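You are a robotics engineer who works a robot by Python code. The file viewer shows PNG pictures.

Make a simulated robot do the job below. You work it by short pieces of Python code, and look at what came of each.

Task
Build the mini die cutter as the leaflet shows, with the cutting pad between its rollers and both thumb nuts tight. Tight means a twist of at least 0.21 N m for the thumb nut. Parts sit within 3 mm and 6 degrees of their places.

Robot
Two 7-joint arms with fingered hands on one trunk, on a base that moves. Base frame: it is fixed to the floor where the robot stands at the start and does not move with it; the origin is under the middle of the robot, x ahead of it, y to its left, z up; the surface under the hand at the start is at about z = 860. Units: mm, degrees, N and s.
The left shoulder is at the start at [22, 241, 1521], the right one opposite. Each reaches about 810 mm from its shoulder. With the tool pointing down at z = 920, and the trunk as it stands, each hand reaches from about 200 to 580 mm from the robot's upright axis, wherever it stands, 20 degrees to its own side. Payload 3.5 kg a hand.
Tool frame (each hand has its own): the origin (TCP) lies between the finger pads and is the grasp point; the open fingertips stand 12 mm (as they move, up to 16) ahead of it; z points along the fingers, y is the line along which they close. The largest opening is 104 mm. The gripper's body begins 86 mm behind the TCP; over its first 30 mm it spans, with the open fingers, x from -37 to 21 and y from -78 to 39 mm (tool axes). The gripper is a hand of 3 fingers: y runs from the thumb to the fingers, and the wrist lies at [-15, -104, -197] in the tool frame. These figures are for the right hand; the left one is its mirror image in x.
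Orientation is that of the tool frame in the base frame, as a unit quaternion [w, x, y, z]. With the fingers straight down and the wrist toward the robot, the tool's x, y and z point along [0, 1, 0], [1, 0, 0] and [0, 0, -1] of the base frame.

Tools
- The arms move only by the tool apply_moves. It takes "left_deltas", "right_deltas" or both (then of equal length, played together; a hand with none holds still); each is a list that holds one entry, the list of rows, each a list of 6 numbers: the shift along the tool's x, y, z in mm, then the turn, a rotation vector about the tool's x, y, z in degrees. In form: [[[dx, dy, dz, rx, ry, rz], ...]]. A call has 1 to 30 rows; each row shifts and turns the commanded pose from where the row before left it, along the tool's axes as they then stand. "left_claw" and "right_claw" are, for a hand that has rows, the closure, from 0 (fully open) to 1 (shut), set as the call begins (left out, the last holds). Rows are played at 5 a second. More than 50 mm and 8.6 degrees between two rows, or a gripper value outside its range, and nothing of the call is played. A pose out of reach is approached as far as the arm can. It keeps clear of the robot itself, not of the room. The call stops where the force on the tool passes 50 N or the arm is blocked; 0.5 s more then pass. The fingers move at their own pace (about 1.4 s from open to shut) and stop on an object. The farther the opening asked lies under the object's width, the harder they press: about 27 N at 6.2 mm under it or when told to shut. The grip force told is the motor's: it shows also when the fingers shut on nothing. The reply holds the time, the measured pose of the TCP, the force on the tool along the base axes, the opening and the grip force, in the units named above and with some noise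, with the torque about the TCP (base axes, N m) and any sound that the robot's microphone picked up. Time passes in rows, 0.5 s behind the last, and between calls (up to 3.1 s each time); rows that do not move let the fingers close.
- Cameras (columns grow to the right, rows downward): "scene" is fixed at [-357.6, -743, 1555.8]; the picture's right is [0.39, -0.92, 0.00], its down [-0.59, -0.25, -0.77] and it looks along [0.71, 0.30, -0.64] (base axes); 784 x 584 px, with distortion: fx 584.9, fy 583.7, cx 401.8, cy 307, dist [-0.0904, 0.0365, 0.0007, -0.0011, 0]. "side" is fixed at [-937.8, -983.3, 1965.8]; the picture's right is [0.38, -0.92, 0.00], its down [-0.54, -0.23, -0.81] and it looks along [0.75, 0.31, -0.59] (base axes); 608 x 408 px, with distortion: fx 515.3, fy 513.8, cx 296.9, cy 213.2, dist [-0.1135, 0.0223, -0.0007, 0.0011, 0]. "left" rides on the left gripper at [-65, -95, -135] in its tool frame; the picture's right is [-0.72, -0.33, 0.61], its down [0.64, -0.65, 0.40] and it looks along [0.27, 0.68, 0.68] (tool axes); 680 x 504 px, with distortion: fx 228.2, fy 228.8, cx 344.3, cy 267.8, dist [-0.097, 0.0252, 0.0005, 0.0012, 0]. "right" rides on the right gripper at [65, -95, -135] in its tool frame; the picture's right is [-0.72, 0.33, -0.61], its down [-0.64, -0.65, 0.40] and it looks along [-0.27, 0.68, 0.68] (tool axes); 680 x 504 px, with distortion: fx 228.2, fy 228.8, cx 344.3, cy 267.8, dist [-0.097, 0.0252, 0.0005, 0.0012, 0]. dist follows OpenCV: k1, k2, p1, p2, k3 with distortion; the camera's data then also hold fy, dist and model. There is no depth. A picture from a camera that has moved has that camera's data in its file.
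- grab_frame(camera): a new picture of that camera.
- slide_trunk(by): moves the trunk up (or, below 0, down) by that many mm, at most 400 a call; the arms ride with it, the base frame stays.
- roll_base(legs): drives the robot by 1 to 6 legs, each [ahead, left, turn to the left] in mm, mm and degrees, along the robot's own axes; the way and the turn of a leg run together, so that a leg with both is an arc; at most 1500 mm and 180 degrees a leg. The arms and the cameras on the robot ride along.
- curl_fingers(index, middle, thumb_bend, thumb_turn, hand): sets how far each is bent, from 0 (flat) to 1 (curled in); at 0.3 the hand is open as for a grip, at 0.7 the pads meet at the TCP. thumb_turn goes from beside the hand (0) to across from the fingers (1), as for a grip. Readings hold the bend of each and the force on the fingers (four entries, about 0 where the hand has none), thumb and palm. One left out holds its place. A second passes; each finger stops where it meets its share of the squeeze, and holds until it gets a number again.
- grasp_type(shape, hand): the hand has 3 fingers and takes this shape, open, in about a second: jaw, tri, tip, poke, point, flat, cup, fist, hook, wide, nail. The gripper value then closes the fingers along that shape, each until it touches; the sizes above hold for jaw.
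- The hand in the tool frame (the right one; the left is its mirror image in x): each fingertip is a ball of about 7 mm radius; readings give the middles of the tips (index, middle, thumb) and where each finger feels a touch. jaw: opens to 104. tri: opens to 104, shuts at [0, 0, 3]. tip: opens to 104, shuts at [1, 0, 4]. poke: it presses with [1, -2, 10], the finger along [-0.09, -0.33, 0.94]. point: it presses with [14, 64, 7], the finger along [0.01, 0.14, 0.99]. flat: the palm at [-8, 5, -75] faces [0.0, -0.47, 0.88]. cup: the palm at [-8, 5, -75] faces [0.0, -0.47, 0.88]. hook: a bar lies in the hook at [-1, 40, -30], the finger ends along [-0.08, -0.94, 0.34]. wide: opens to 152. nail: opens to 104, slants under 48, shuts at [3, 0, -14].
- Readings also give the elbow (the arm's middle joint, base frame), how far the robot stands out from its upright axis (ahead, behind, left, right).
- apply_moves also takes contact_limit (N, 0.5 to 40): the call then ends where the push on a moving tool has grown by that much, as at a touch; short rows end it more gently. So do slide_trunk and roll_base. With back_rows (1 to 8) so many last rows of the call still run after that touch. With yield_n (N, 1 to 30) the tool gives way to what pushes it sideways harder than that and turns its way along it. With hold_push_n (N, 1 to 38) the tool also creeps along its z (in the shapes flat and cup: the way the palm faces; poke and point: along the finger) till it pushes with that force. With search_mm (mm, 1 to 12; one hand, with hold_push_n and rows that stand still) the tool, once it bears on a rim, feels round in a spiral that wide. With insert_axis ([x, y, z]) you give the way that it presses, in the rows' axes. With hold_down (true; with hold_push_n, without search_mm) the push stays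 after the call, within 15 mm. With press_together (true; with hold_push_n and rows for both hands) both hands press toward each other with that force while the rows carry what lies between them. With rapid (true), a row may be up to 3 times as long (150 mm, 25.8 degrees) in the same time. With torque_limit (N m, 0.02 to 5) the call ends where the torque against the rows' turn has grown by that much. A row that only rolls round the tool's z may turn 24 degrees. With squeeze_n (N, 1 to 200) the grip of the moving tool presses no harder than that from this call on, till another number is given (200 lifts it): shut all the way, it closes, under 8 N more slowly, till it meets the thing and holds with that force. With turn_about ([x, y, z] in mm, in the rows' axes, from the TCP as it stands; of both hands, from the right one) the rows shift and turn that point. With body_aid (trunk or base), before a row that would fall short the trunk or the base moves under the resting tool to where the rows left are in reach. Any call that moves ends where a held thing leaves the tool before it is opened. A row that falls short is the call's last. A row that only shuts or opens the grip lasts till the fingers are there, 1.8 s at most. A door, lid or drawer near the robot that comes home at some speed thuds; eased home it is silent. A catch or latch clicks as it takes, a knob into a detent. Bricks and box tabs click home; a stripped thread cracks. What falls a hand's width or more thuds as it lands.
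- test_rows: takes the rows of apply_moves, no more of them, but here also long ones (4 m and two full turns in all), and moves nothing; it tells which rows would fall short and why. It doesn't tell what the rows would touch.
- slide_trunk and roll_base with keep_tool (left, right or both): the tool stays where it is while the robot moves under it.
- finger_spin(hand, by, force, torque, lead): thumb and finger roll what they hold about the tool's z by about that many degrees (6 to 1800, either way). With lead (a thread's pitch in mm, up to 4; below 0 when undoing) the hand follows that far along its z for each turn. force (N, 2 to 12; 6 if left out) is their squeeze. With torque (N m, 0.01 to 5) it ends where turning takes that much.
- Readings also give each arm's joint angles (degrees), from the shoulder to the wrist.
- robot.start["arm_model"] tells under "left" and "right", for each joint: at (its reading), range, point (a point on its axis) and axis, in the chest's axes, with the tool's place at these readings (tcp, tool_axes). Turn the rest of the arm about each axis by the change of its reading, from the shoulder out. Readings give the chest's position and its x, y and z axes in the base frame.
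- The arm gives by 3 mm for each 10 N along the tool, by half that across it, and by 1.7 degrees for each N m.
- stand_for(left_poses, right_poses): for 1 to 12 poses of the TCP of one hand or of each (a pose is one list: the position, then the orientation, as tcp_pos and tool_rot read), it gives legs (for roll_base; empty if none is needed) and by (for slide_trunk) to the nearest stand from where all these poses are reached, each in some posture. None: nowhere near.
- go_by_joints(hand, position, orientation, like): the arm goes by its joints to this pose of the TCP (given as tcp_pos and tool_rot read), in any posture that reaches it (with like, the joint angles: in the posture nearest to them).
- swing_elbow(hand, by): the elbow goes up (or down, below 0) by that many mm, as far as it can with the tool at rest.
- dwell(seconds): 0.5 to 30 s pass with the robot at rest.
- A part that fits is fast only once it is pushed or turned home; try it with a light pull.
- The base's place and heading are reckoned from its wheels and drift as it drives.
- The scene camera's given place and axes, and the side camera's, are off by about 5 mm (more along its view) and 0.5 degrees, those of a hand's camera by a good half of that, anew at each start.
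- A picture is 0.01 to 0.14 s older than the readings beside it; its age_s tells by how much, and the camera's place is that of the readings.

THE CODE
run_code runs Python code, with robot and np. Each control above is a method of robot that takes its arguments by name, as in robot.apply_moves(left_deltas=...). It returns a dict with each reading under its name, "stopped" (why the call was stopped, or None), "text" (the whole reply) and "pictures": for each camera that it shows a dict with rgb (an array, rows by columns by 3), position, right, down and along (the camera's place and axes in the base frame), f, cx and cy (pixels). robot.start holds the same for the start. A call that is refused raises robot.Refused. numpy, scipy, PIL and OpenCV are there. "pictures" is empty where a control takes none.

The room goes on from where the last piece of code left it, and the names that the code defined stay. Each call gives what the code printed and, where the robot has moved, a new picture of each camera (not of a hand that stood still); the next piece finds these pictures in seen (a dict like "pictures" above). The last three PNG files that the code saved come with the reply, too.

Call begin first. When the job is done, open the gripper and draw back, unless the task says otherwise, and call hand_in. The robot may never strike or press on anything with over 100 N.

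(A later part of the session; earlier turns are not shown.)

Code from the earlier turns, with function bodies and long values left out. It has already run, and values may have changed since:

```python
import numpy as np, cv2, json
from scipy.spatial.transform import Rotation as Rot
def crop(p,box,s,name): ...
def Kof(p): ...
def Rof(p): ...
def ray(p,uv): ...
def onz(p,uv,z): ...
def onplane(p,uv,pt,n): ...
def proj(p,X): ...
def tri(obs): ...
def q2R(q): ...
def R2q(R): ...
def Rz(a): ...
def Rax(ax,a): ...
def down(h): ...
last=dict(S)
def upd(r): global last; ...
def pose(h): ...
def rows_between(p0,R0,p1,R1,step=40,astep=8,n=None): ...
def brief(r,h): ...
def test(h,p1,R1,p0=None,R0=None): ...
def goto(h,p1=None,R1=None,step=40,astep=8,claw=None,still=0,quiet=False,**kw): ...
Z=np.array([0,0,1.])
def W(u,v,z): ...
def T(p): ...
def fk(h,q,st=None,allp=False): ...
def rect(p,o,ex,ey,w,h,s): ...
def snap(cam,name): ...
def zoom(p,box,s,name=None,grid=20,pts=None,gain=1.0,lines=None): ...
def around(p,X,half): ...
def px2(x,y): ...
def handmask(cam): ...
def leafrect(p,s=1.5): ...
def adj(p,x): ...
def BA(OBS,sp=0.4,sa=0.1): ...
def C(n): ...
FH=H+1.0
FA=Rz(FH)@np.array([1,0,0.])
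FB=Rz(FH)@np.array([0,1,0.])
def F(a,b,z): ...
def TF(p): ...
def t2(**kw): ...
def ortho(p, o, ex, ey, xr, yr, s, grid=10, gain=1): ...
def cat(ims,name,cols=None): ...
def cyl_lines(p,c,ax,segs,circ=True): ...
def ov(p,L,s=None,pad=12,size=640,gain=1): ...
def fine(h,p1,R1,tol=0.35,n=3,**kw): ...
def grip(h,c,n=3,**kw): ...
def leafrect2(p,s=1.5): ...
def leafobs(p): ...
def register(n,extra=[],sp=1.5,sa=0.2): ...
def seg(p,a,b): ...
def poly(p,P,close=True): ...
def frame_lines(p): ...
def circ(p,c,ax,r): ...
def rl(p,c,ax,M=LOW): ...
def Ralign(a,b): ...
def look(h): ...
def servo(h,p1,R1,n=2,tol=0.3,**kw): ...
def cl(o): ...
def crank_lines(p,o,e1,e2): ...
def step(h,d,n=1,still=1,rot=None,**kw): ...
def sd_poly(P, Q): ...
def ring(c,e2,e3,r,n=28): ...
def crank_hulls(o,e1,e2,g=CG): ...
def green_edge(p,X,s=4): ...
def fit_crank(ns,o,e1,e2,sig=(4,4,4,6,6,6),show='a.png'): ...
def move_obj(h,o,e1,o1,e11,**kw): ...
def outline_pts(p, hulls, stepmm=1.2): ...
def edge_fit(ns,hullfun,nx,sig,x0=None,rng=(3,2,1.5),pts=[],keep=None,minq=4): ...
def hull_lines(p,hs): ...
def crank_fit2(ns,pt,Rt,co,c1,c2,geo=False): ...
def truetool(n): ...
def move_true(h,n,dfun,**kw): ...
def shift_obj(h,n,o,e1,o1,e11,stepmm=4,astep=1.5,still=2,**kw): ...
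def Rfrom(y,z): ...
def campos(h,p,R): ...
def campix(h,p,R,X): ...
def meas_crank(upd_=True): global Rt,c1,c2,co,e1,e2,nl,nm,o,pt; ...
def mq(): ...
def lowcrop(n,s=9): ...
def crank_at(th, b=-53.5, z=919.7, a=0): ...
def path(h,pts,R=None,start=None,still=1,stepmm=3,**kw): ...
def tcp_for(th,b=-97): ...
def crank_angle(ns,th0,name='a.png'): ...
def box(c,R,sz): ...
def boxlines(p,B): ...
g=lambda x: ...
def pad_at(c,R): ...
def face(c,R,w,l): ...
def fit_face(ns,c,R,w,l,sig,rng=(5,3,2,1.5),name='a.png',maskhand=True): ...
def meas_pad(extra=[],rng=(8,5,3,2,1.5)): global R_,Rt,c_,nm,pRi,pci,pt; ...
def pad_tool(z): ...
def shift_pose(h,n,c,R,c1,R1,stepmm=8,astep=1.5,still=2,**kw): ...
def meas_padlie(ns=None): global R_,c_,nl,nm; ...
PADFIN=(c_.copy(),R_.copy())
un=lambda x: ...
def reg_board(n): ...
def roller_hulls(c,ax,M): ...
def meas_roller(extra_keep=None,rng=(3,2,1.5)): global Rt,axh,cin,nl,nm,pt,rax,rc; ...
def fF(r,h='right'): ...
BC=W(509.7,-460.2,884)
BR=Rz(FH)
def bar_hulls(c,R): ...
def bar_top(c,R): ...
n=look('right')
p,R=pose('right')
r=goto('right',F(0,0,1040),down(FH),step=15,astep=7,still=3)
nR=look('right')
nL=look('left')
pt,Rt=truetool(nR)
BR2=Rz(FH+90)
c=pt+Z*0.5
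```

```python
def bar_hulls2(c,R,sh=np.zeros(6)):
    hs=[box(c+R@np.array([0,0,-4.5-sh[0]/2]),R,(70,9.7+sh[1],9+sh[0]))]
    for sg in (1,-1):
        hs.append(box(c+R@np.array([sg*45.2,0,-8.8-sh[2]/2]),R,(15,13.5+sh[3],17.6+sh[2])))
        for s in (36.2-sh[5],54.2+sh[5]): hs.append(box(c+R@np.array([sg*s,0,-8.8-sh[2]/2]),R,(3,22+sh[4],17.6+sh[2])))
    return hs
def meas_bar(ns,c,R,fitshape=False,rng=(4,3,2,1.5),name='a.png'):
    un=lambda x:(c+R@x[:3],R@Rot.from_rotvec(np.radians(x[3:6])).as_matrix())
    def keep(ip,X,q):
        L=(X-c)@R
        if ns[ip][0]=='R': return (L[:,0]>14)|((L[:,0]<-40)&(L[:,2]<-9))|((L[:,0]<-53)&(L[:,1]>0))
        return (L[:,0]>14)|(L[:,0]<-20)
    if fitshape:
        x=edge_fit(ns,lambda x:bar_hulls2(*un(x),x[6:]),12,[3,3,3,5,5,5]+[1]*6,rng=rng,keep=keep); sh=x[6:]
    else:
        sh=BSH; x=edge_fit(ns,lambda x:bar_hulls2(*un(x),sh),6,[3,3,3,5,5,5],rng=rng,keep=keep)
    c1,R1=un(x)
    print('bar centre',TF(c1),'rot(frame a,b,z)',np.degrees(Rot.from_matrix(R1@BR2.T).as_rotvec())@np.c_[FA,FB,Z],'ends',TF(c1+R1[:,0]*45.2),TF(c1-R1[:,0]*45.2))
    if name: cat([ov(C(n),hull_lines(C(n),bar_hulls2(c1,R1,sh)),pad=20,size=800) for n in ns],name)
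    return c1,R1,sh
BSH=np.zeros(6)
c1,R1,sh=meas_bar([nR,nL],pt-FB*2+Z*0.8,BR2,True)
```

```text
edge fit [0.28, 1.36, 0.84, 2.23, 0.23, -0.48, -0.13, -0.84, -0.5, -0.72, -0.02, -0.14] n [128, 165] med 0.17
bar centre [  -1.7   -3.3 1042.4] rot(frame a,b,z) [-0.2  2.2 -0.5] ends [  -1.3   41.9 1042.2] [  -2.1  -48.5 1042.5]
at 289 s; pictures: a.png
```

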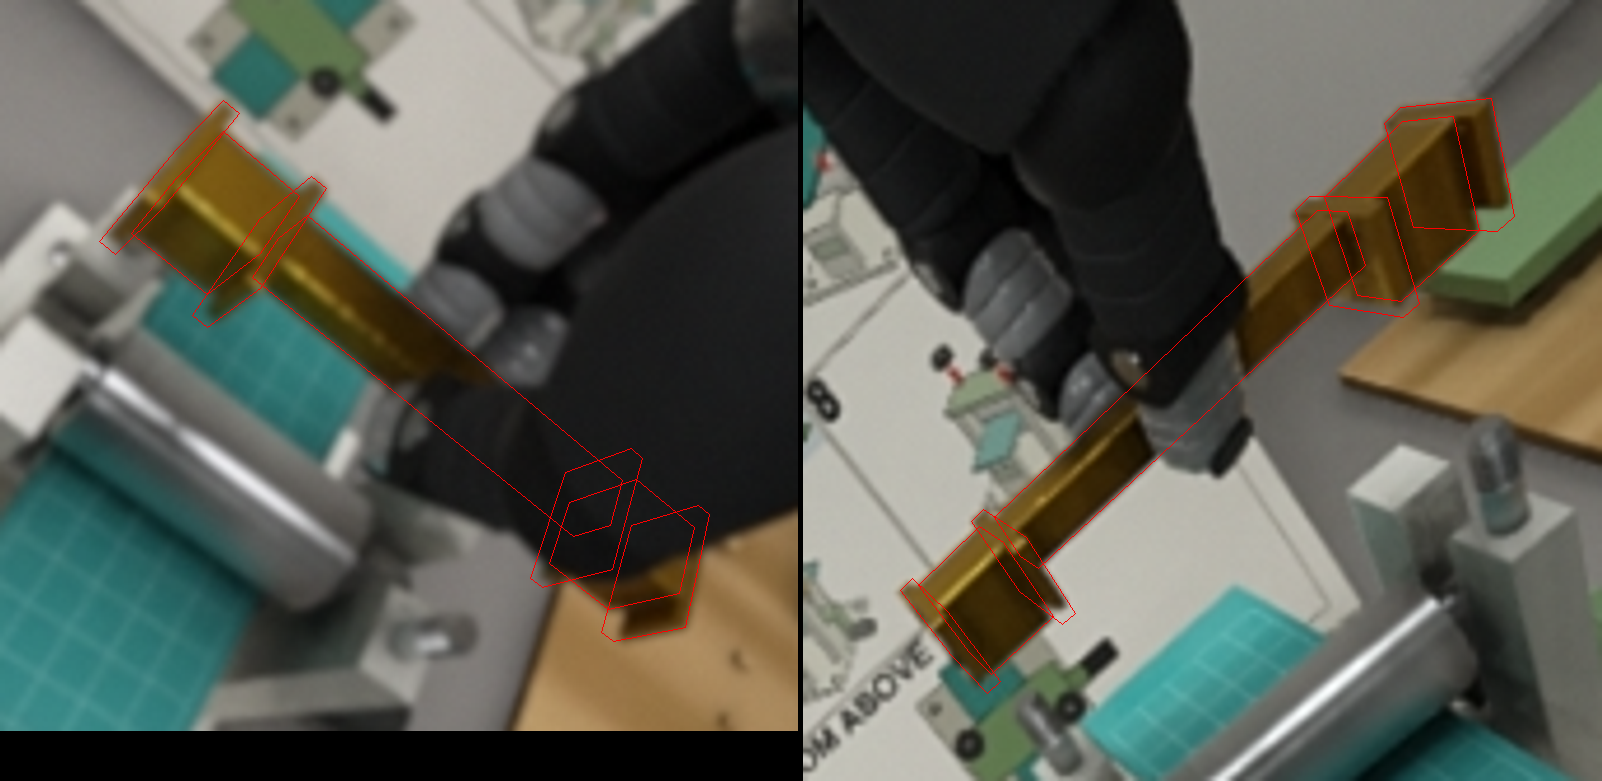

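```python
def bar_hulls2(c,R,sh=np.zeros(7)):
    hs=[box(c+R@np.array([0,0,-4.5-sh[0]/2]),R,(70,9.7+sh[1],9+sh[0]))]
    for sg in (1,-1):
        hs.append(box(c+R@np.array([sg*45.2,0,-8.8-sh[2]/2]),R,(15,13.5+sh[3],17.6+sh[2])))
        for s in (36.2-sh[5],54.2+sh[5]): hs.append(box(c+R@np.array([sg*s,0,-7.5-sh[6]/2]),R,(3,22+sh[4],15+sh[6])))
    return hs
def meas_bar(ns,c,R,fitshape=False,rng=(4,3,2,1.5),name='a.png',keepf=None):
    un=lambda x:(c+R@x[:3],R@Rot.from_rotvec(np.radians(x[3:6])).as_matrix())
    def keep(ip,X,q):
        L=(X-c)@R
        if ns[ip][0]=='R': k=(L[:,0]>14)|((L[:,0]<-40)&(L[:,2]<-9))|((L[:,0]<-53)&(L[:,1]>0))
        else: k=(L[:,0]>14)|(L[:,0]<-20)
        return k if keepf is None else k&keepf(ip,X,L)
    if fitshape:
        x=edge_fit(ns,lambda x:bar_hulls2(*un(x),x[6:]),13,[3,3,3,5,5,5]+[1.5]*7,rng=rng,keep=keep); sh=x[6:]
    else:
        sh=BSH; x=edge_fit(ns,lambda x:bar_hulls2(*un(x),sh),6,[3,3,3,5,5,5],rng=rng,keep=keep)
    c1,R1=un(x)
    print('bar centre',TF(c1),'rot(frame a,b,z)',np.degrees(Rot.from_matrix(R1@BR2.T).as_rotvec())@np.c_[FA,FB,Z],'ends',TF(c1+R1[:,0]*45.2),TF(c1-R1[:,0]*45.2))
    if name: cat([ov(C(n),hull_lines(C(n),bar_hulls2(c1,R1,sh)),pad=20,size=800) for n in ns],name)
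    return c1,R1,sh
c1,R1,sh=meas_bar([nR,nL],c1,R1,True,rng=(2,1.5,1.5,1))
ims=[]
for n in (nR,nL):
    for sg in (1,-1):
        q=proj(C(n),c1+R1@np.array([sg*45,0,-9]))[0]
        ims.append(zoom(C(n),(q[0]-28,q[1]-28,q[0]+28,q[1]+28),10,grid=0,gain=1.4))
cat(ims,'b.png',2)
```

```text
edge fit [0.02, -0.04, 0.0, 0.16, 0.01, -0.03, -0.08, -0.89, -0.44, -0.84, -0.14, -0.12, -0.36] n [127, 171] med 0.19
bar centre [  -1.7   -3.3 1042.4] rot(frame a,b,z) [-0.2  2.4 -0.5] ends [  -1.3   41.9 1042.2] [  -2.   -48.5 1042.6]
at 289 s; pictures: a.png, b.png
```

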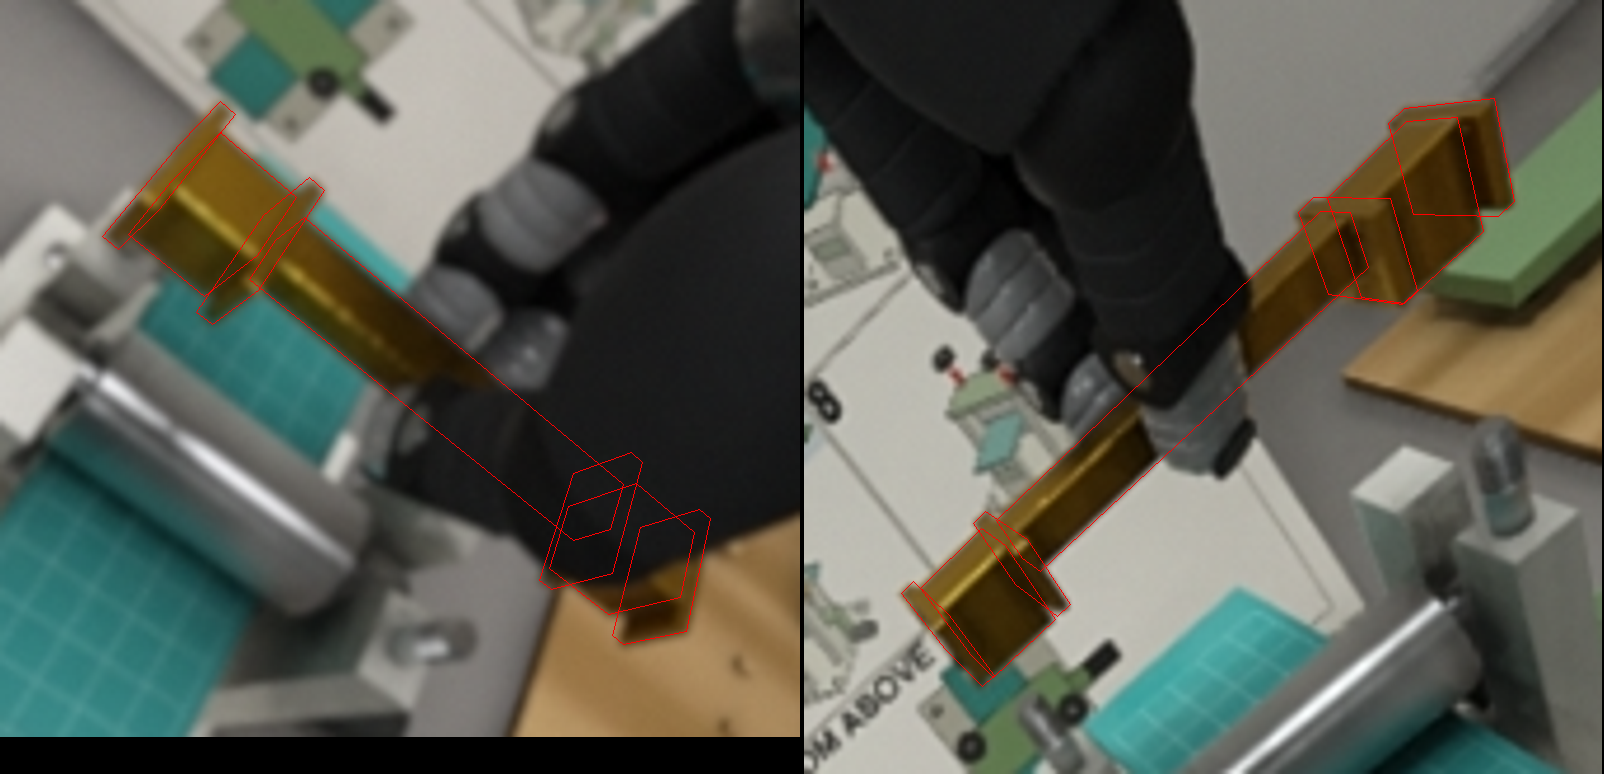

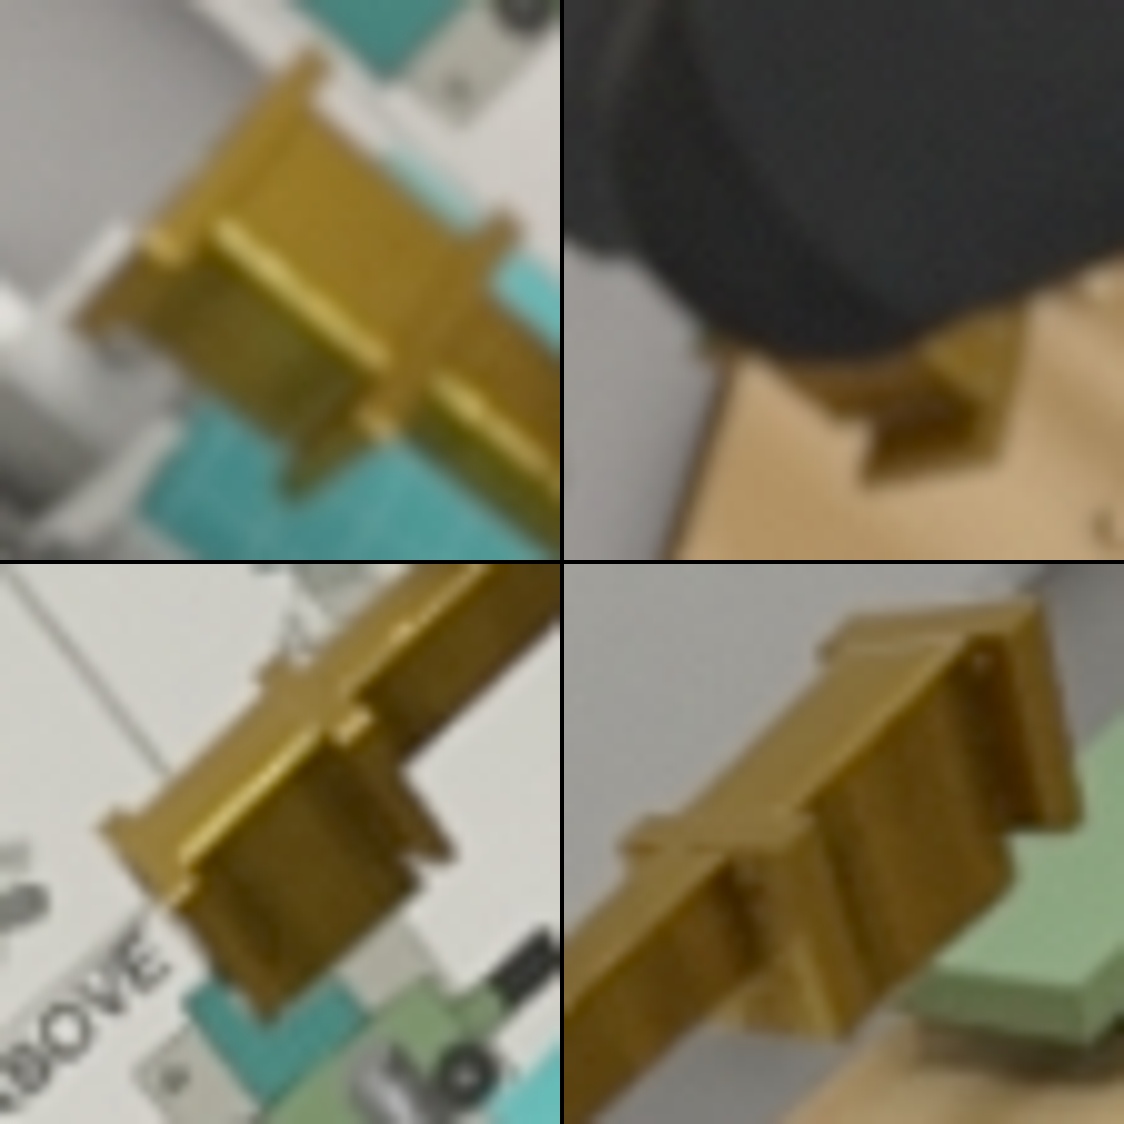

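```python
BSH=sh
r=shift_pose('right',nR,c1,R1,F(0,0,1004),BR2,stepmm=6,contact_limit=4)
nR=look('right'); nL=look('left')
c1,R1,_=meas_bar([nR,nL],F(0,0,1004),BR2,rng=(3,2,1.5,1),name=None)
cat([ov(C(n),hull_lines(C(n),bar_hulls2(c1,R1,BSH))+frame_lines(C(n)),pad=10,size=800) for n in (nR,nL)],'a.png')
```

```text
right t 291.1 stop: None pos [296.2, -438.1, 1002.1] F [-0.3, 0.2, -1.9] T [-0.02, 0.02, 0.01] open 5.1 grip 18.5
   >> left_mean force: [0.36, -0.04, -0.16]
   >> right_mean force: [0.25, 0.07, -1.31]
   >> right_touch: [[4.5, 4.0, 4.5], [-11.8, 4.4, 3.2], [-1.1, -5.9, 2.6]]
   >> right joints allow a turn about the tool's z of: [20.0, -230.0]
Rx143 38 rms 0.1 shift(frame axes) [0.35, -1.63, -0.07] rot [-0.06, -0.0, -0.04]
Lx144 47 rms 0.06 shift(frame axes) [-0.13, -0.09, 0.21] rot [0.01, 0.09, -0.11]
edge fit [0.02, 1.3, 0.02, 1.18, -0.21, -0.37] n [130, 146] med 0.24
bar centre [  -1.3    0.  1004. ] rot(frame a,b,z) [ 0.2  1.2 -0.4] ends [  -1.    45.2 1004.2] [  -1.6  -45.2 1003.9]
at 291 s; pictures: scene, right, side, a.png
```

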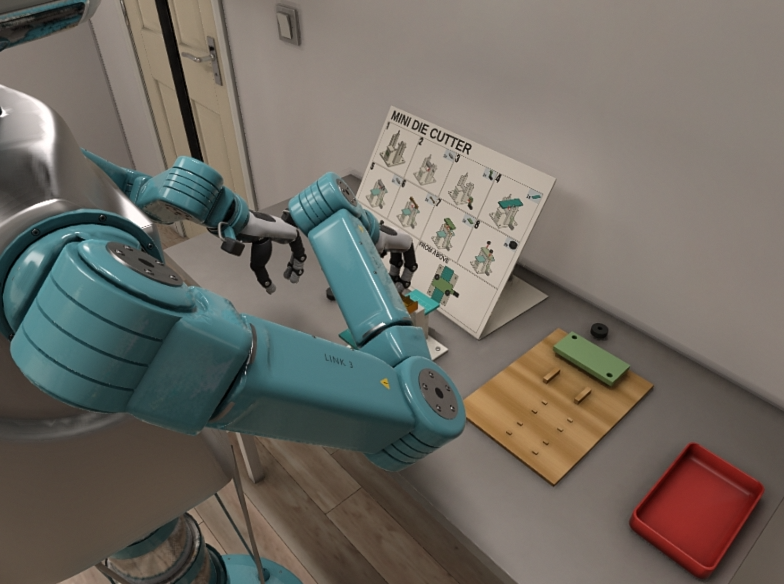

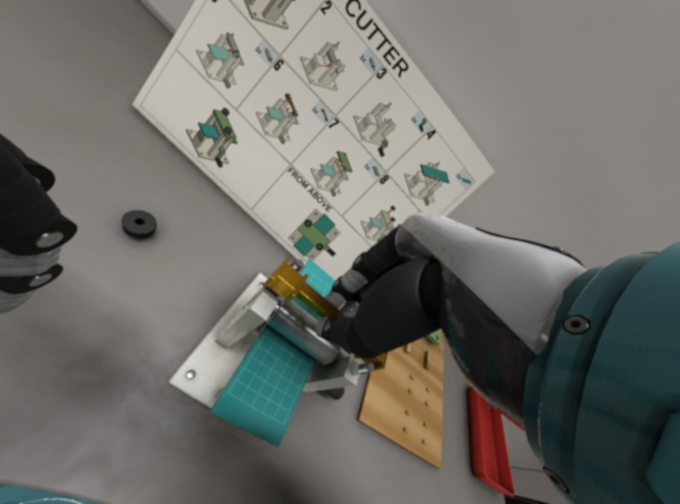

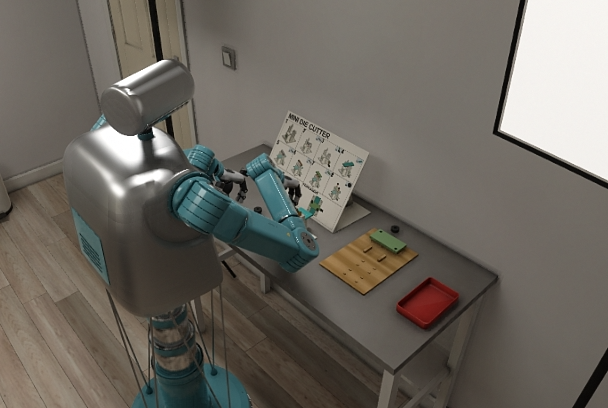

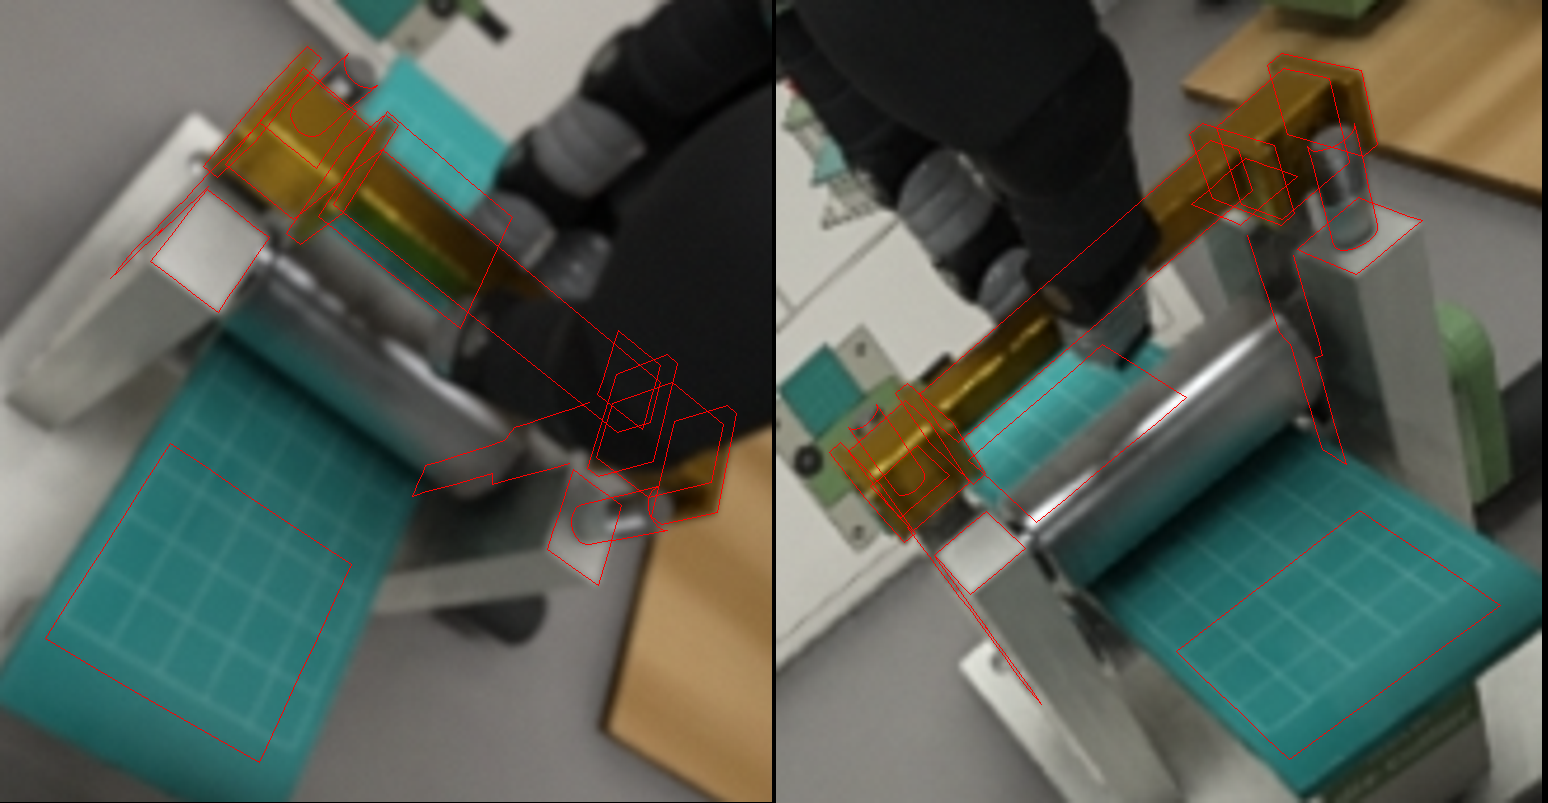

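```python
r=shift_pose('right',nR,c1,R1,F(0.1,0,998.5),BR2,stepmm=2,contact_limit=3)
nR=look('right'); nL=look('left')
c1,R1,_=meas_bar([nR,nL],F(0,0,998.5),BR2,rng=(3,2,1.5,1),name=None)
cat([ov(C(n),hull_lines(C(n),bar_hulls2(c1,R1,BSH)),pad=20,size=800) for n in (nR,nL)],'a.png')
```

```text
right t 292.4 stop: None pos [298.7, -437.9, 994.3] F [0.3, 0.3, -1.4] T [-0.02, -0.05, 0.01] open 5.3 grip 17.6
   >> left_mean force: [-0.24, 0.05, 0.08]
   >> right_mean force: [-0.3, 0.52, -1.52]
   >> right_touch: [[5.2, 4.8, 4.6], [-12.9, 4.6, 3.6], [-1.2, -6.1, 2.0]]
   >> right joints allow a turn about the tool's z of: [30.0, -230.0]
Rx145 39 rms 0.1 shift(frame axes) [0.61, -0.19, 0.13] rot [0.07, -0.09, -0.03]
Lx146 41 rms 0.69 shift(frame axes) [-0.72, 0.95, 0.11] rot [0.15, 0.16, -0.08]
edge fit [-0.42, -1.33, -1.34, 1.33, -0.33, 0.22] n [124, 131] med 0.24
bar centre [  1.3  -0.4 997.2] rot(frame a,b,z) [0.3 1.3 0.2] ends [  1.2  44.8 997.4] [  1.5 -45.6 996.9]
at 292 s; pictures: scene, right, side, a.png
```

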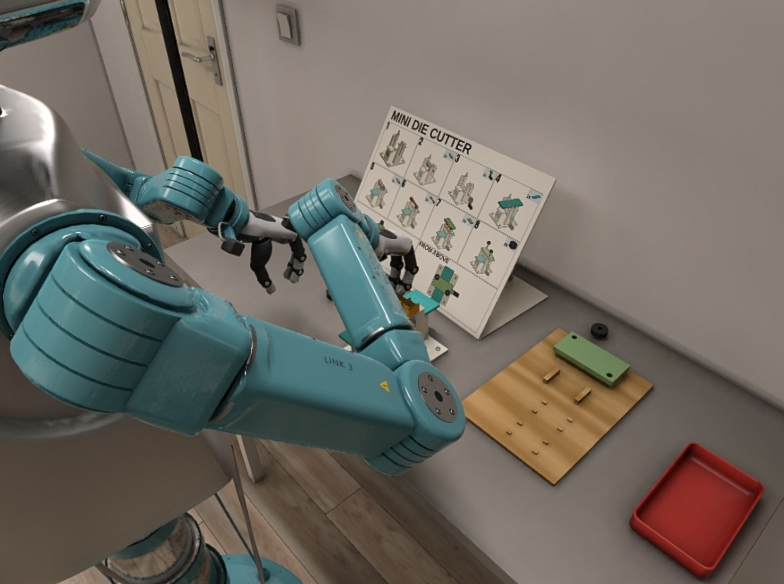

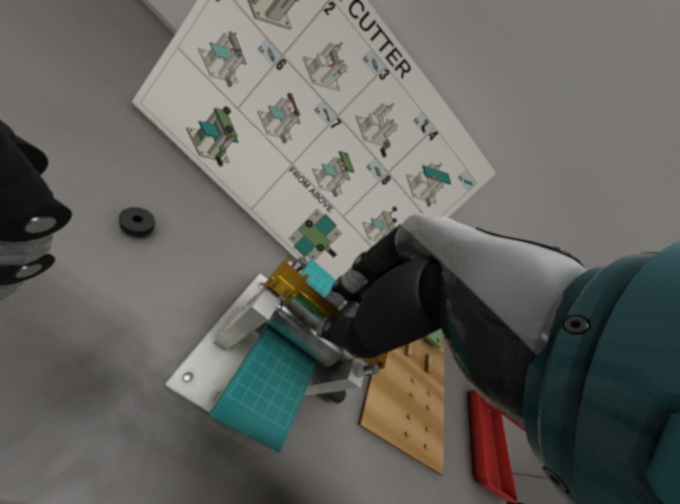

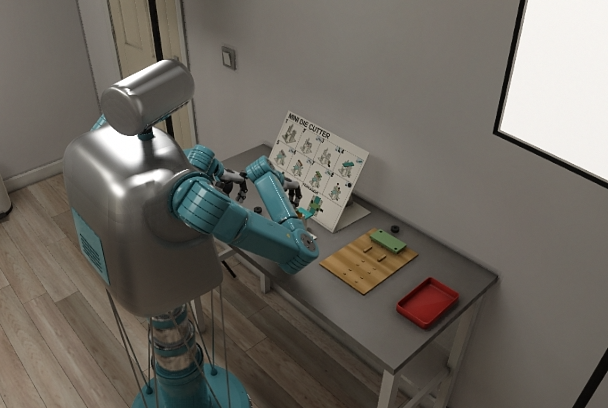

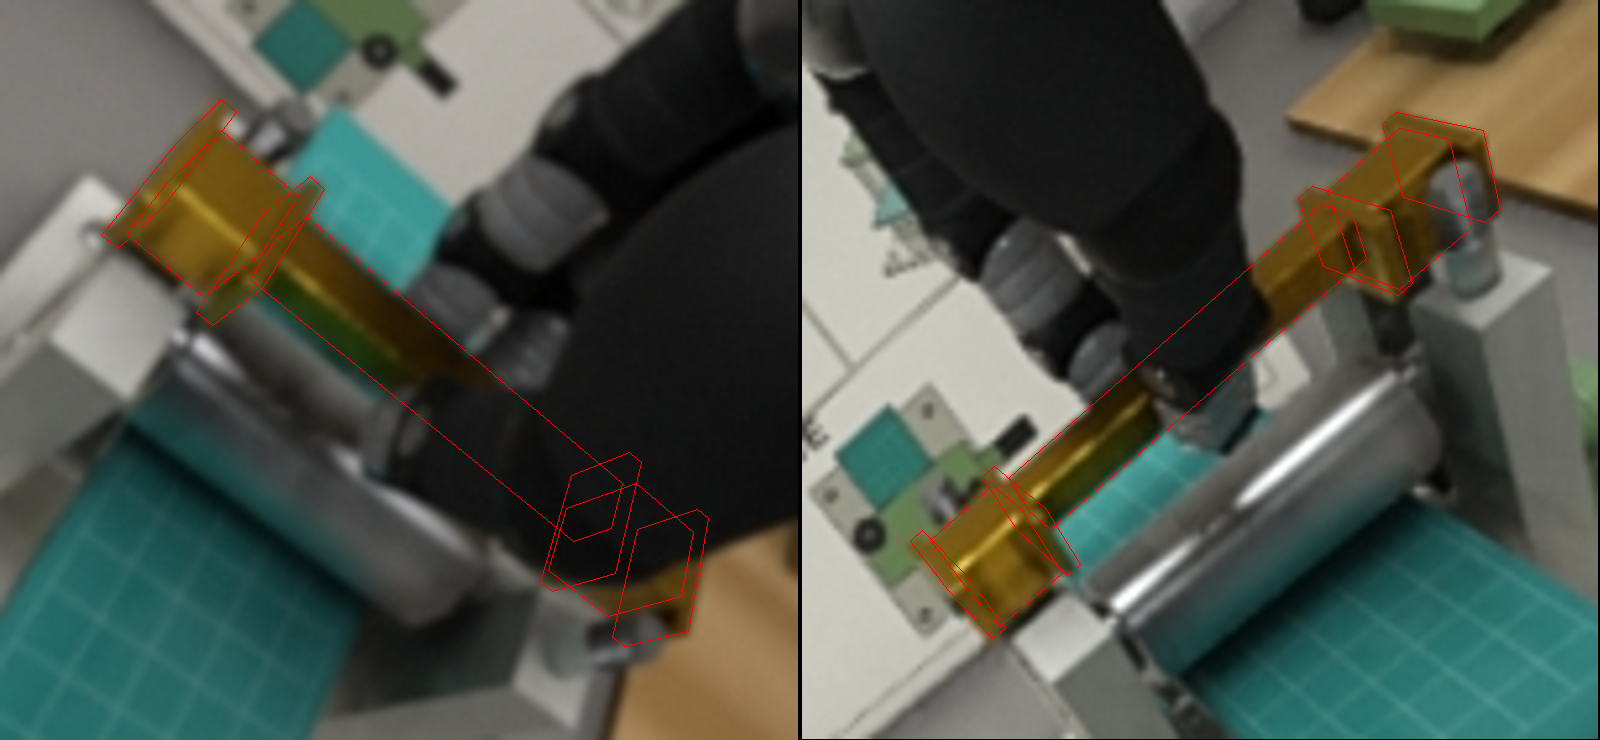

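```python
def tF(r,h='right'):
    return np.array(r[h+'_torque'] if h+'_torque' in r else r['right_torque'])@np.c_[FA,FB,Z]
print([k for k in last.keys()])
r=step('right',-FA*0.8+FB*0.2-Z*1.5,n=1,still=3,contact_limit=3); print(TF(pose('right')[0]),fF(r),r['stopped'])
for k in range(3):
    r=step('right',-Z*2,n=2,still=3,contact_limit=3); print(TF(pose('right')[0]),fF(r),r['stopped'])
    if r['stopped'] or fF(r)[2]>1: break
nR=look('right'); nL=look('left')
pt,Rt=truetool(nR)
c1,R1,_=meas_bar([nR,nL],F(0,0,pt[2]+2),BR2,rng=(3,2,1.5,1),name=None,keepf=lambda ip,X,L:X[:,2]>980)
cat([ov(C(n),hull_lines(C(n),bar_hulls2(c1,R1,BSH)),pad=20,size=800) for n in (nR,nL)],'a.png')
```

```text
['stopped', 'text', 't', 'left_tcp_pos', 'left_tool_rot', 'left_ft_force', 'left_ft_torque', 'left_opening', 'left_grasp_force', 'left_shape', 'left_bend', 'left_finger forces', 'left_fingertips', 'left_joint angles', 'left_elbow', 'right_tcp_pos', 'right_tool_rot', 'right_ft_force', 'right_ft_torque', 'right_opening', 'right_grasp_force', 'right_shape', 'right_bend', 'right_finger forces', 'right_fingertips', 'right_joint angles', 'right_elbow', 'trunk travel left (down, up)', 'robot x, y, heading', 'stands out', 'chest position', 'chest axes', 'pictures', 'arm_model', "left joints allow a turn about the tool's z of", 'left_mean force', 'right_mean force', "right joints allow a turn about the tool's z of", 'right_touch', 'stopped in row 5 (right hand)', 'stopped in row 8 (right hand)', 'heard', 'stopped in row 6 (right hand)', 'stopped in row 9 (right hand)']
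[  1.2   3.9 994.9] [ 0.1 -0.  -1.8] None
[  0.4   4.2 992.4] [ 0.7  0.4 -0.7] None
[  0.6   2.7 989.6] [ 0.6 -0.2 -0.8] None
[  0.1   2.4 987.9] [ 0.2  0.4 -1.6] None
Rx147 37 rms 0.09 shift(frame axes) [-0.68, -0.12, 0.39] rot [0.08, -0.11, 0.0]
Lx148 33 rms 0.67 shift(frame axes) [0.16, -0.21, 0.03] rot [0.0, 0.06, -0.11]
edge fit [-0.07, 0.06, 0.4, 1.18, -0.86, 0.4] n [69, 96] med 0.23
bar centre [ -0.1  -0.1 990.3] rot(frame a,b,z) [0.9 1.2 0.4] ends [ -0.4  45.1 991. ] [  0.2 -45.3 989.6]
at 297 s; pictures: scene, right, side, a.png
```

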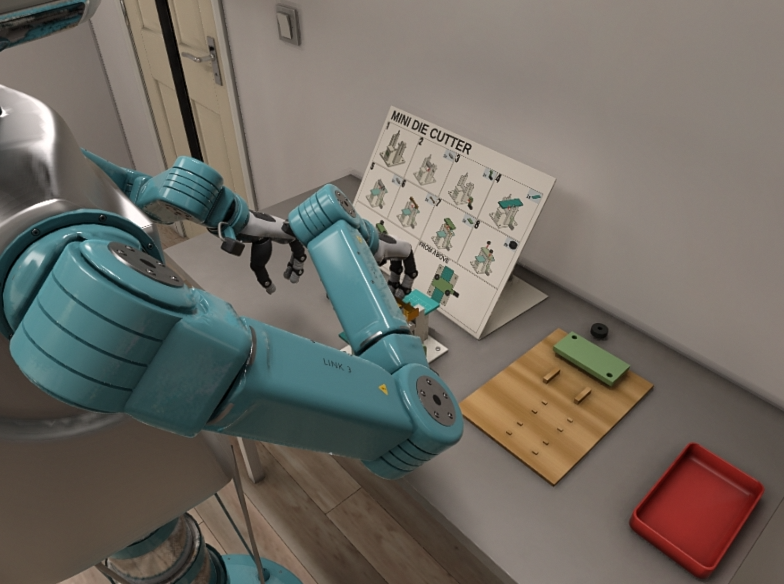

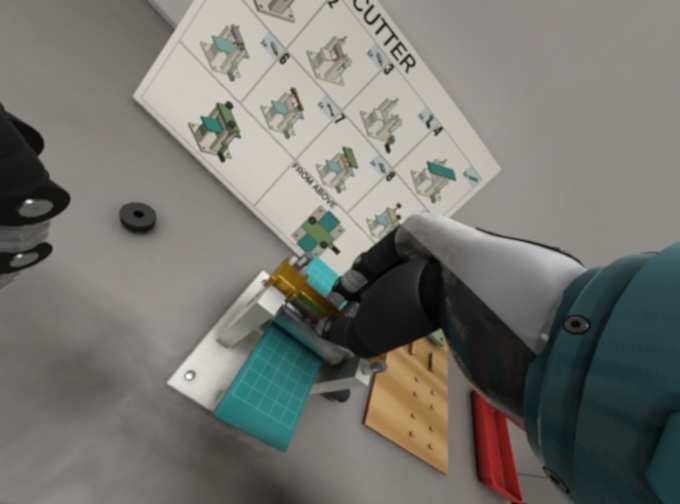

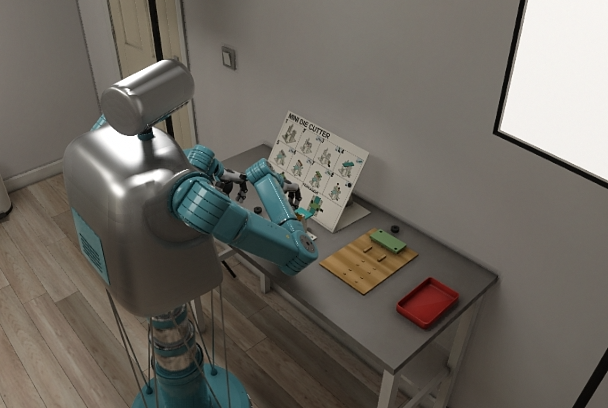

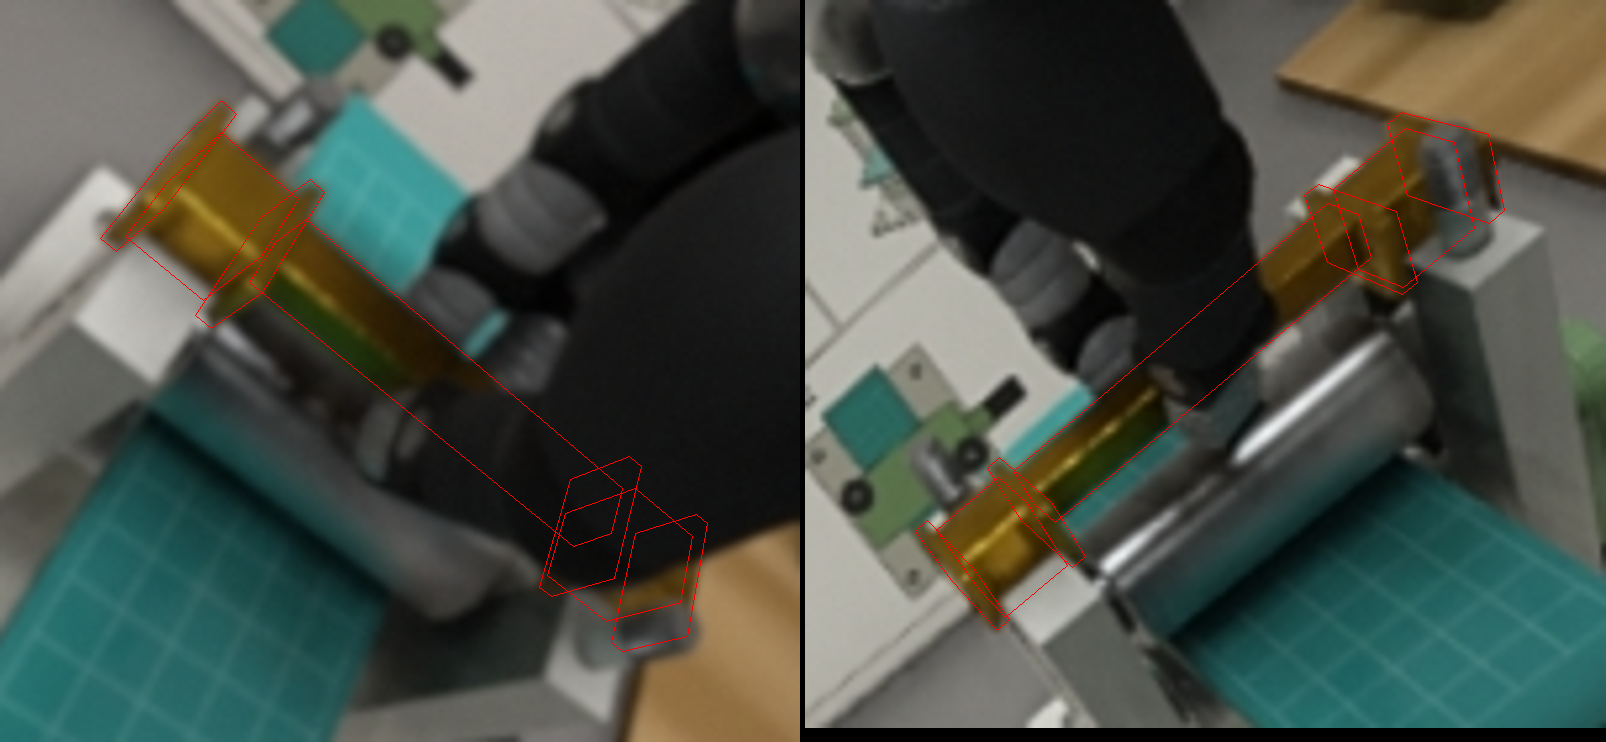

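```python
for k in range(7):
    r=step('right',-Z*2,n=2,still=3,contact_limit=3); f=fF(r); print(TF(pose('right')[0]),f,r['stopped'],r['right_touch'])
    if r['stopped'] or f[2]>0.6: break
nR=look('right'); nL=look('left')
pt,Rt=truetool(nR); print(TF(pt))
c1,R1,_=meas_bar([nR,nL],F(0,0,pt[2]+2),BR2,rng=(3,2,1.5,1),name=None,keepf=lambda ip,X,L:(L[:,2]>-2)|(abs(L[:,0])<34))
cat([ov(C(n),poly(C(n),bar_top(c1,R1)),pad=25,size=800) for n in (nR,nL)],'a.png')
```

```text
[  1.2   2.8 987.3] [ 1.7 -0.1 -1.1] None [[4.1, 4.1, 3.7], [-12.5, 3.9, 4.9], [-1.2, -5.5, 2.0]]
[  1.2   2.1 983.7] [ 0.6  0.2 -0.8] None [[4.8, 3.6, 3.7], [-11.9, 4.0, 4.6], [-0.7, -6.2, 3.7]]
[ -0.2   1.8 983. ] [ 0.4 -0.1 -1.7] None [[5.6, 4.0, 4.1], [-12.5, 3.7, 4.2], [-0.9, -6.1, 2.7]]
[  1.7   1.5 979.2] [ 1.5  0.2 -1. ] None [[5.2, 4.9, 3.8], [-12.6, 4.0, 4.9], [-1.0, -6.1, 3.1]]
[  0.7   2.9 978.5] [ 0.9  0.2 -0.5] None [[4.7, 3.8, 4.3], [-11.7, 4.4, 4.4], [-1.5, -6.0, 2.6]]
[  0.7   2.6 978.4] [1.5 0.7 1.4] stopped in row 4 (right hand): the force on the tool changed by as much as was asked; the commanded pose now lies on the row's line, as far along as the tool got [[5.4, 3.6, 3.5], [-11.6, 4.4, 3.4], [-1.2, -6.9, 3.3]]
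Rx149 38 rms 0.1 shift(frame axes) [0.61, -0.43, 0.42] rot [0.04, -0.02, -0.01]
Lx150 30 rms 0.69 shift(frame axes) [-0.03, 0.01, 0.11] rot [0.03, 0.08, -0.11]
[  1.6   1.6 978.1]
edge fit [-0.38, -0.41, -0.57, 0.11, 0.02, 0.18] n [50, 79] med 0.22
bar centre [  0.4  -0.4 979.5] rot(frame a,b,z) [-0.   0.1  0.2] ends [  0.3  44.8 979.5] [  0.5 -45.6 979.5]
at 304 s; pictures: scene, right, side, a.png
```

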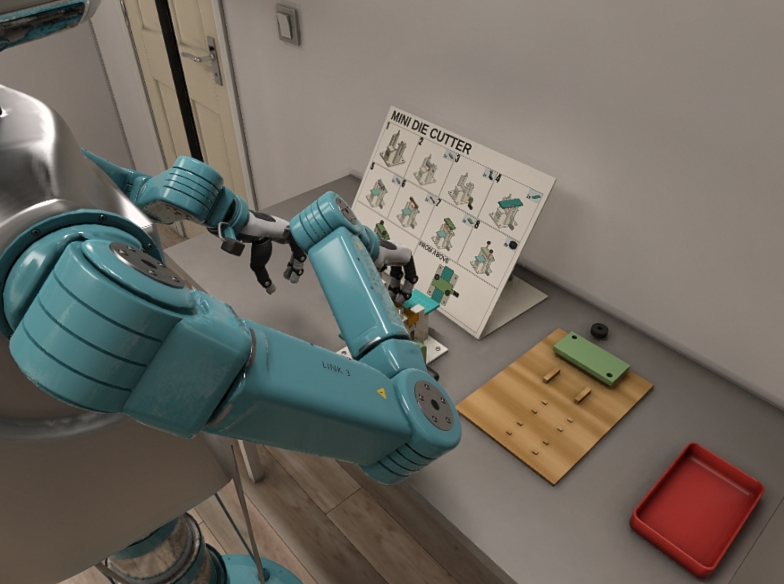

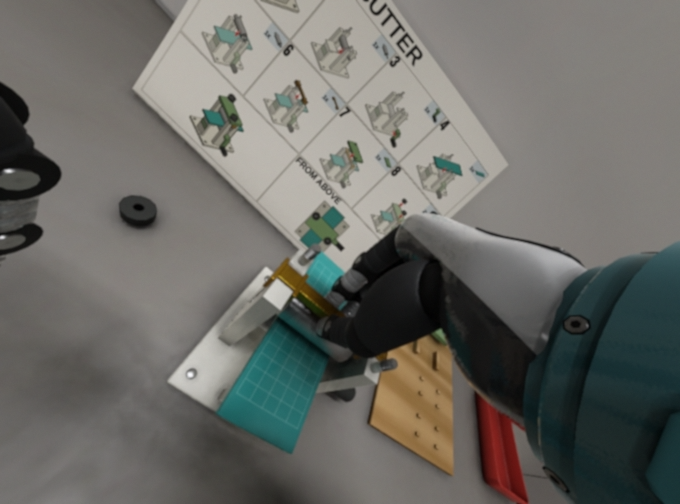

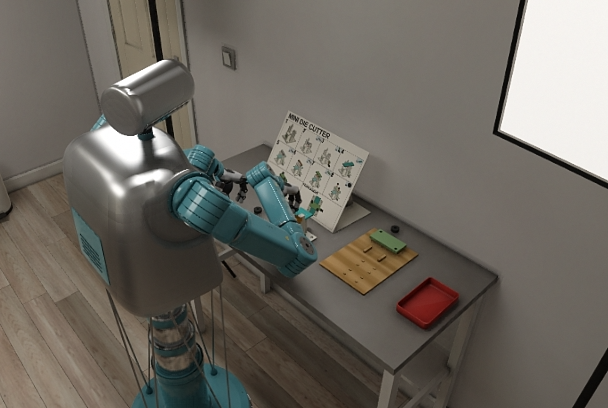

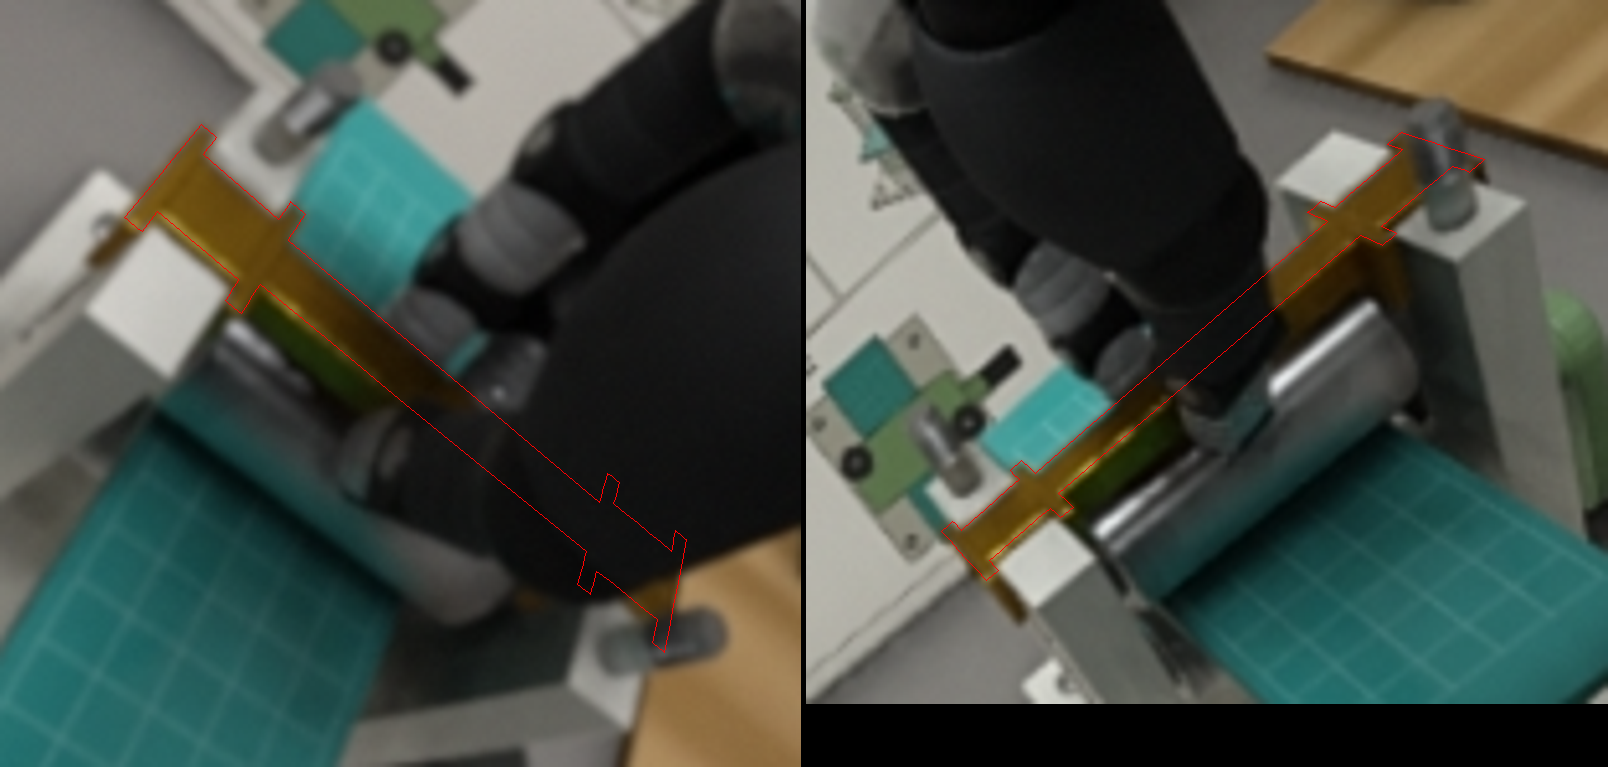

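```python
r=grip('right',1.0,n=3,squeeze_n=4)
r=grip('right',cl(24),n=5)
r=step('right',Z*12,n=3,still=0,contact_limit=4); brief(r,'right')
r=step('right',Z*45,n=3,still=0); 
r=goto('right',F(40,-62,1036),down(FH),step=20,still=3)
nR=look('right'); nL=look('left')
cat([ov(C(n),poly(C(n),bar_top(F(0,0,979.5),BR2)),pad=35,size=800) for n in (nR,nL)],'a.png')
c_,R_=PADFIN; print(meas_padlie())
```

```text
right t 305.3 stop: None pos [298.0, -438.3, 978.7] F [0.5, -0.3, -2.0] T [0.03, -0.02, 0.0] open 5.7 grip 5.0
   >> left_mean force: [0.04, 0.14, 0.11]
   >> right_mean force: [0.56, -0.21, -1.45]
   >> right_touch: [[5.9, 3.0, 3.9], [-10.1, 4.1, 4.9], [-1.7, -5.9, 3.4]]
   >> right joints allow a turn about the tool's z of: [30.0, -230.0]
   tips [[5.8, 8.4, 4.1], [-12.6, 7.7, 4.3], [-0.8, -11.9, 2.4]] ff [2.9, 2.1, 0.0, 0.0, 4.0, 0.1]
right t 307.5 stop: None pos [297.2, -439.2, 977.1] F [0.0, 0.5, 0.4] T [-0.01, 0.03, 0.0] open 23.3 grip 0.0
   >> left_mean force: [-0.09, 0.03, -0.03]
   >> right_mean force: [0.21, -0.07, 0.03]
   >> right joints allow a turn about the tool's z of: [30.0, -230.0]
   tips [[6.1, 19.2, 3.9], [-12.4, 19.2, 3.4], [0.3, -20.1, 3.1]] ff [0.0, 0.0, 0.1, 0.1, 0.0, 0.0]
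right t 308.5 stop: None pos [298.1, -437.6, 989.0] F [0.2, 0.6, -0.4] T [-0.04, 0.0, 0.0] open 23.3 grip 0.0
   >> right joints allow a turn about the tool's z of: [30.0, -230.0]
right t 311.1 stop: None pos [308.4, -514.1, 1035.7] F [0.0, 0.1, 0.1] T [0.01, 0.02, -0.03] open 23.3 grip 0.1
   >> left_mean force: [-0.09, -0.32, 0.31]
   >> right_mean force: [0.1, 0.03, -0.13]
   >> right joints allow a turn about the tool's z of: [30.0, -170.0]
   err [ 1.  -0.9 -0.3] ang [-0.1 -0.2  0.1]
Rx151 45 rms 0.11 shift(frame axes) [-0.82, -0.97, 0.22] rot [0.11, -0.07, 0.06]
Lx152 58 rms 0.05 shift(frame axes) [-0.1, -0.08, 0.22] rot [0.02, 0.09, -0.11]
pad R/L/both [([1.52, 0.16], 0.73), ([1.16, 0.65], 1.03), ([1.39, 0.25], 0.79)] tool [  41.9  -62.9 1035.3]
None
at 311 s; pictures: scene, right, side, a.png
```

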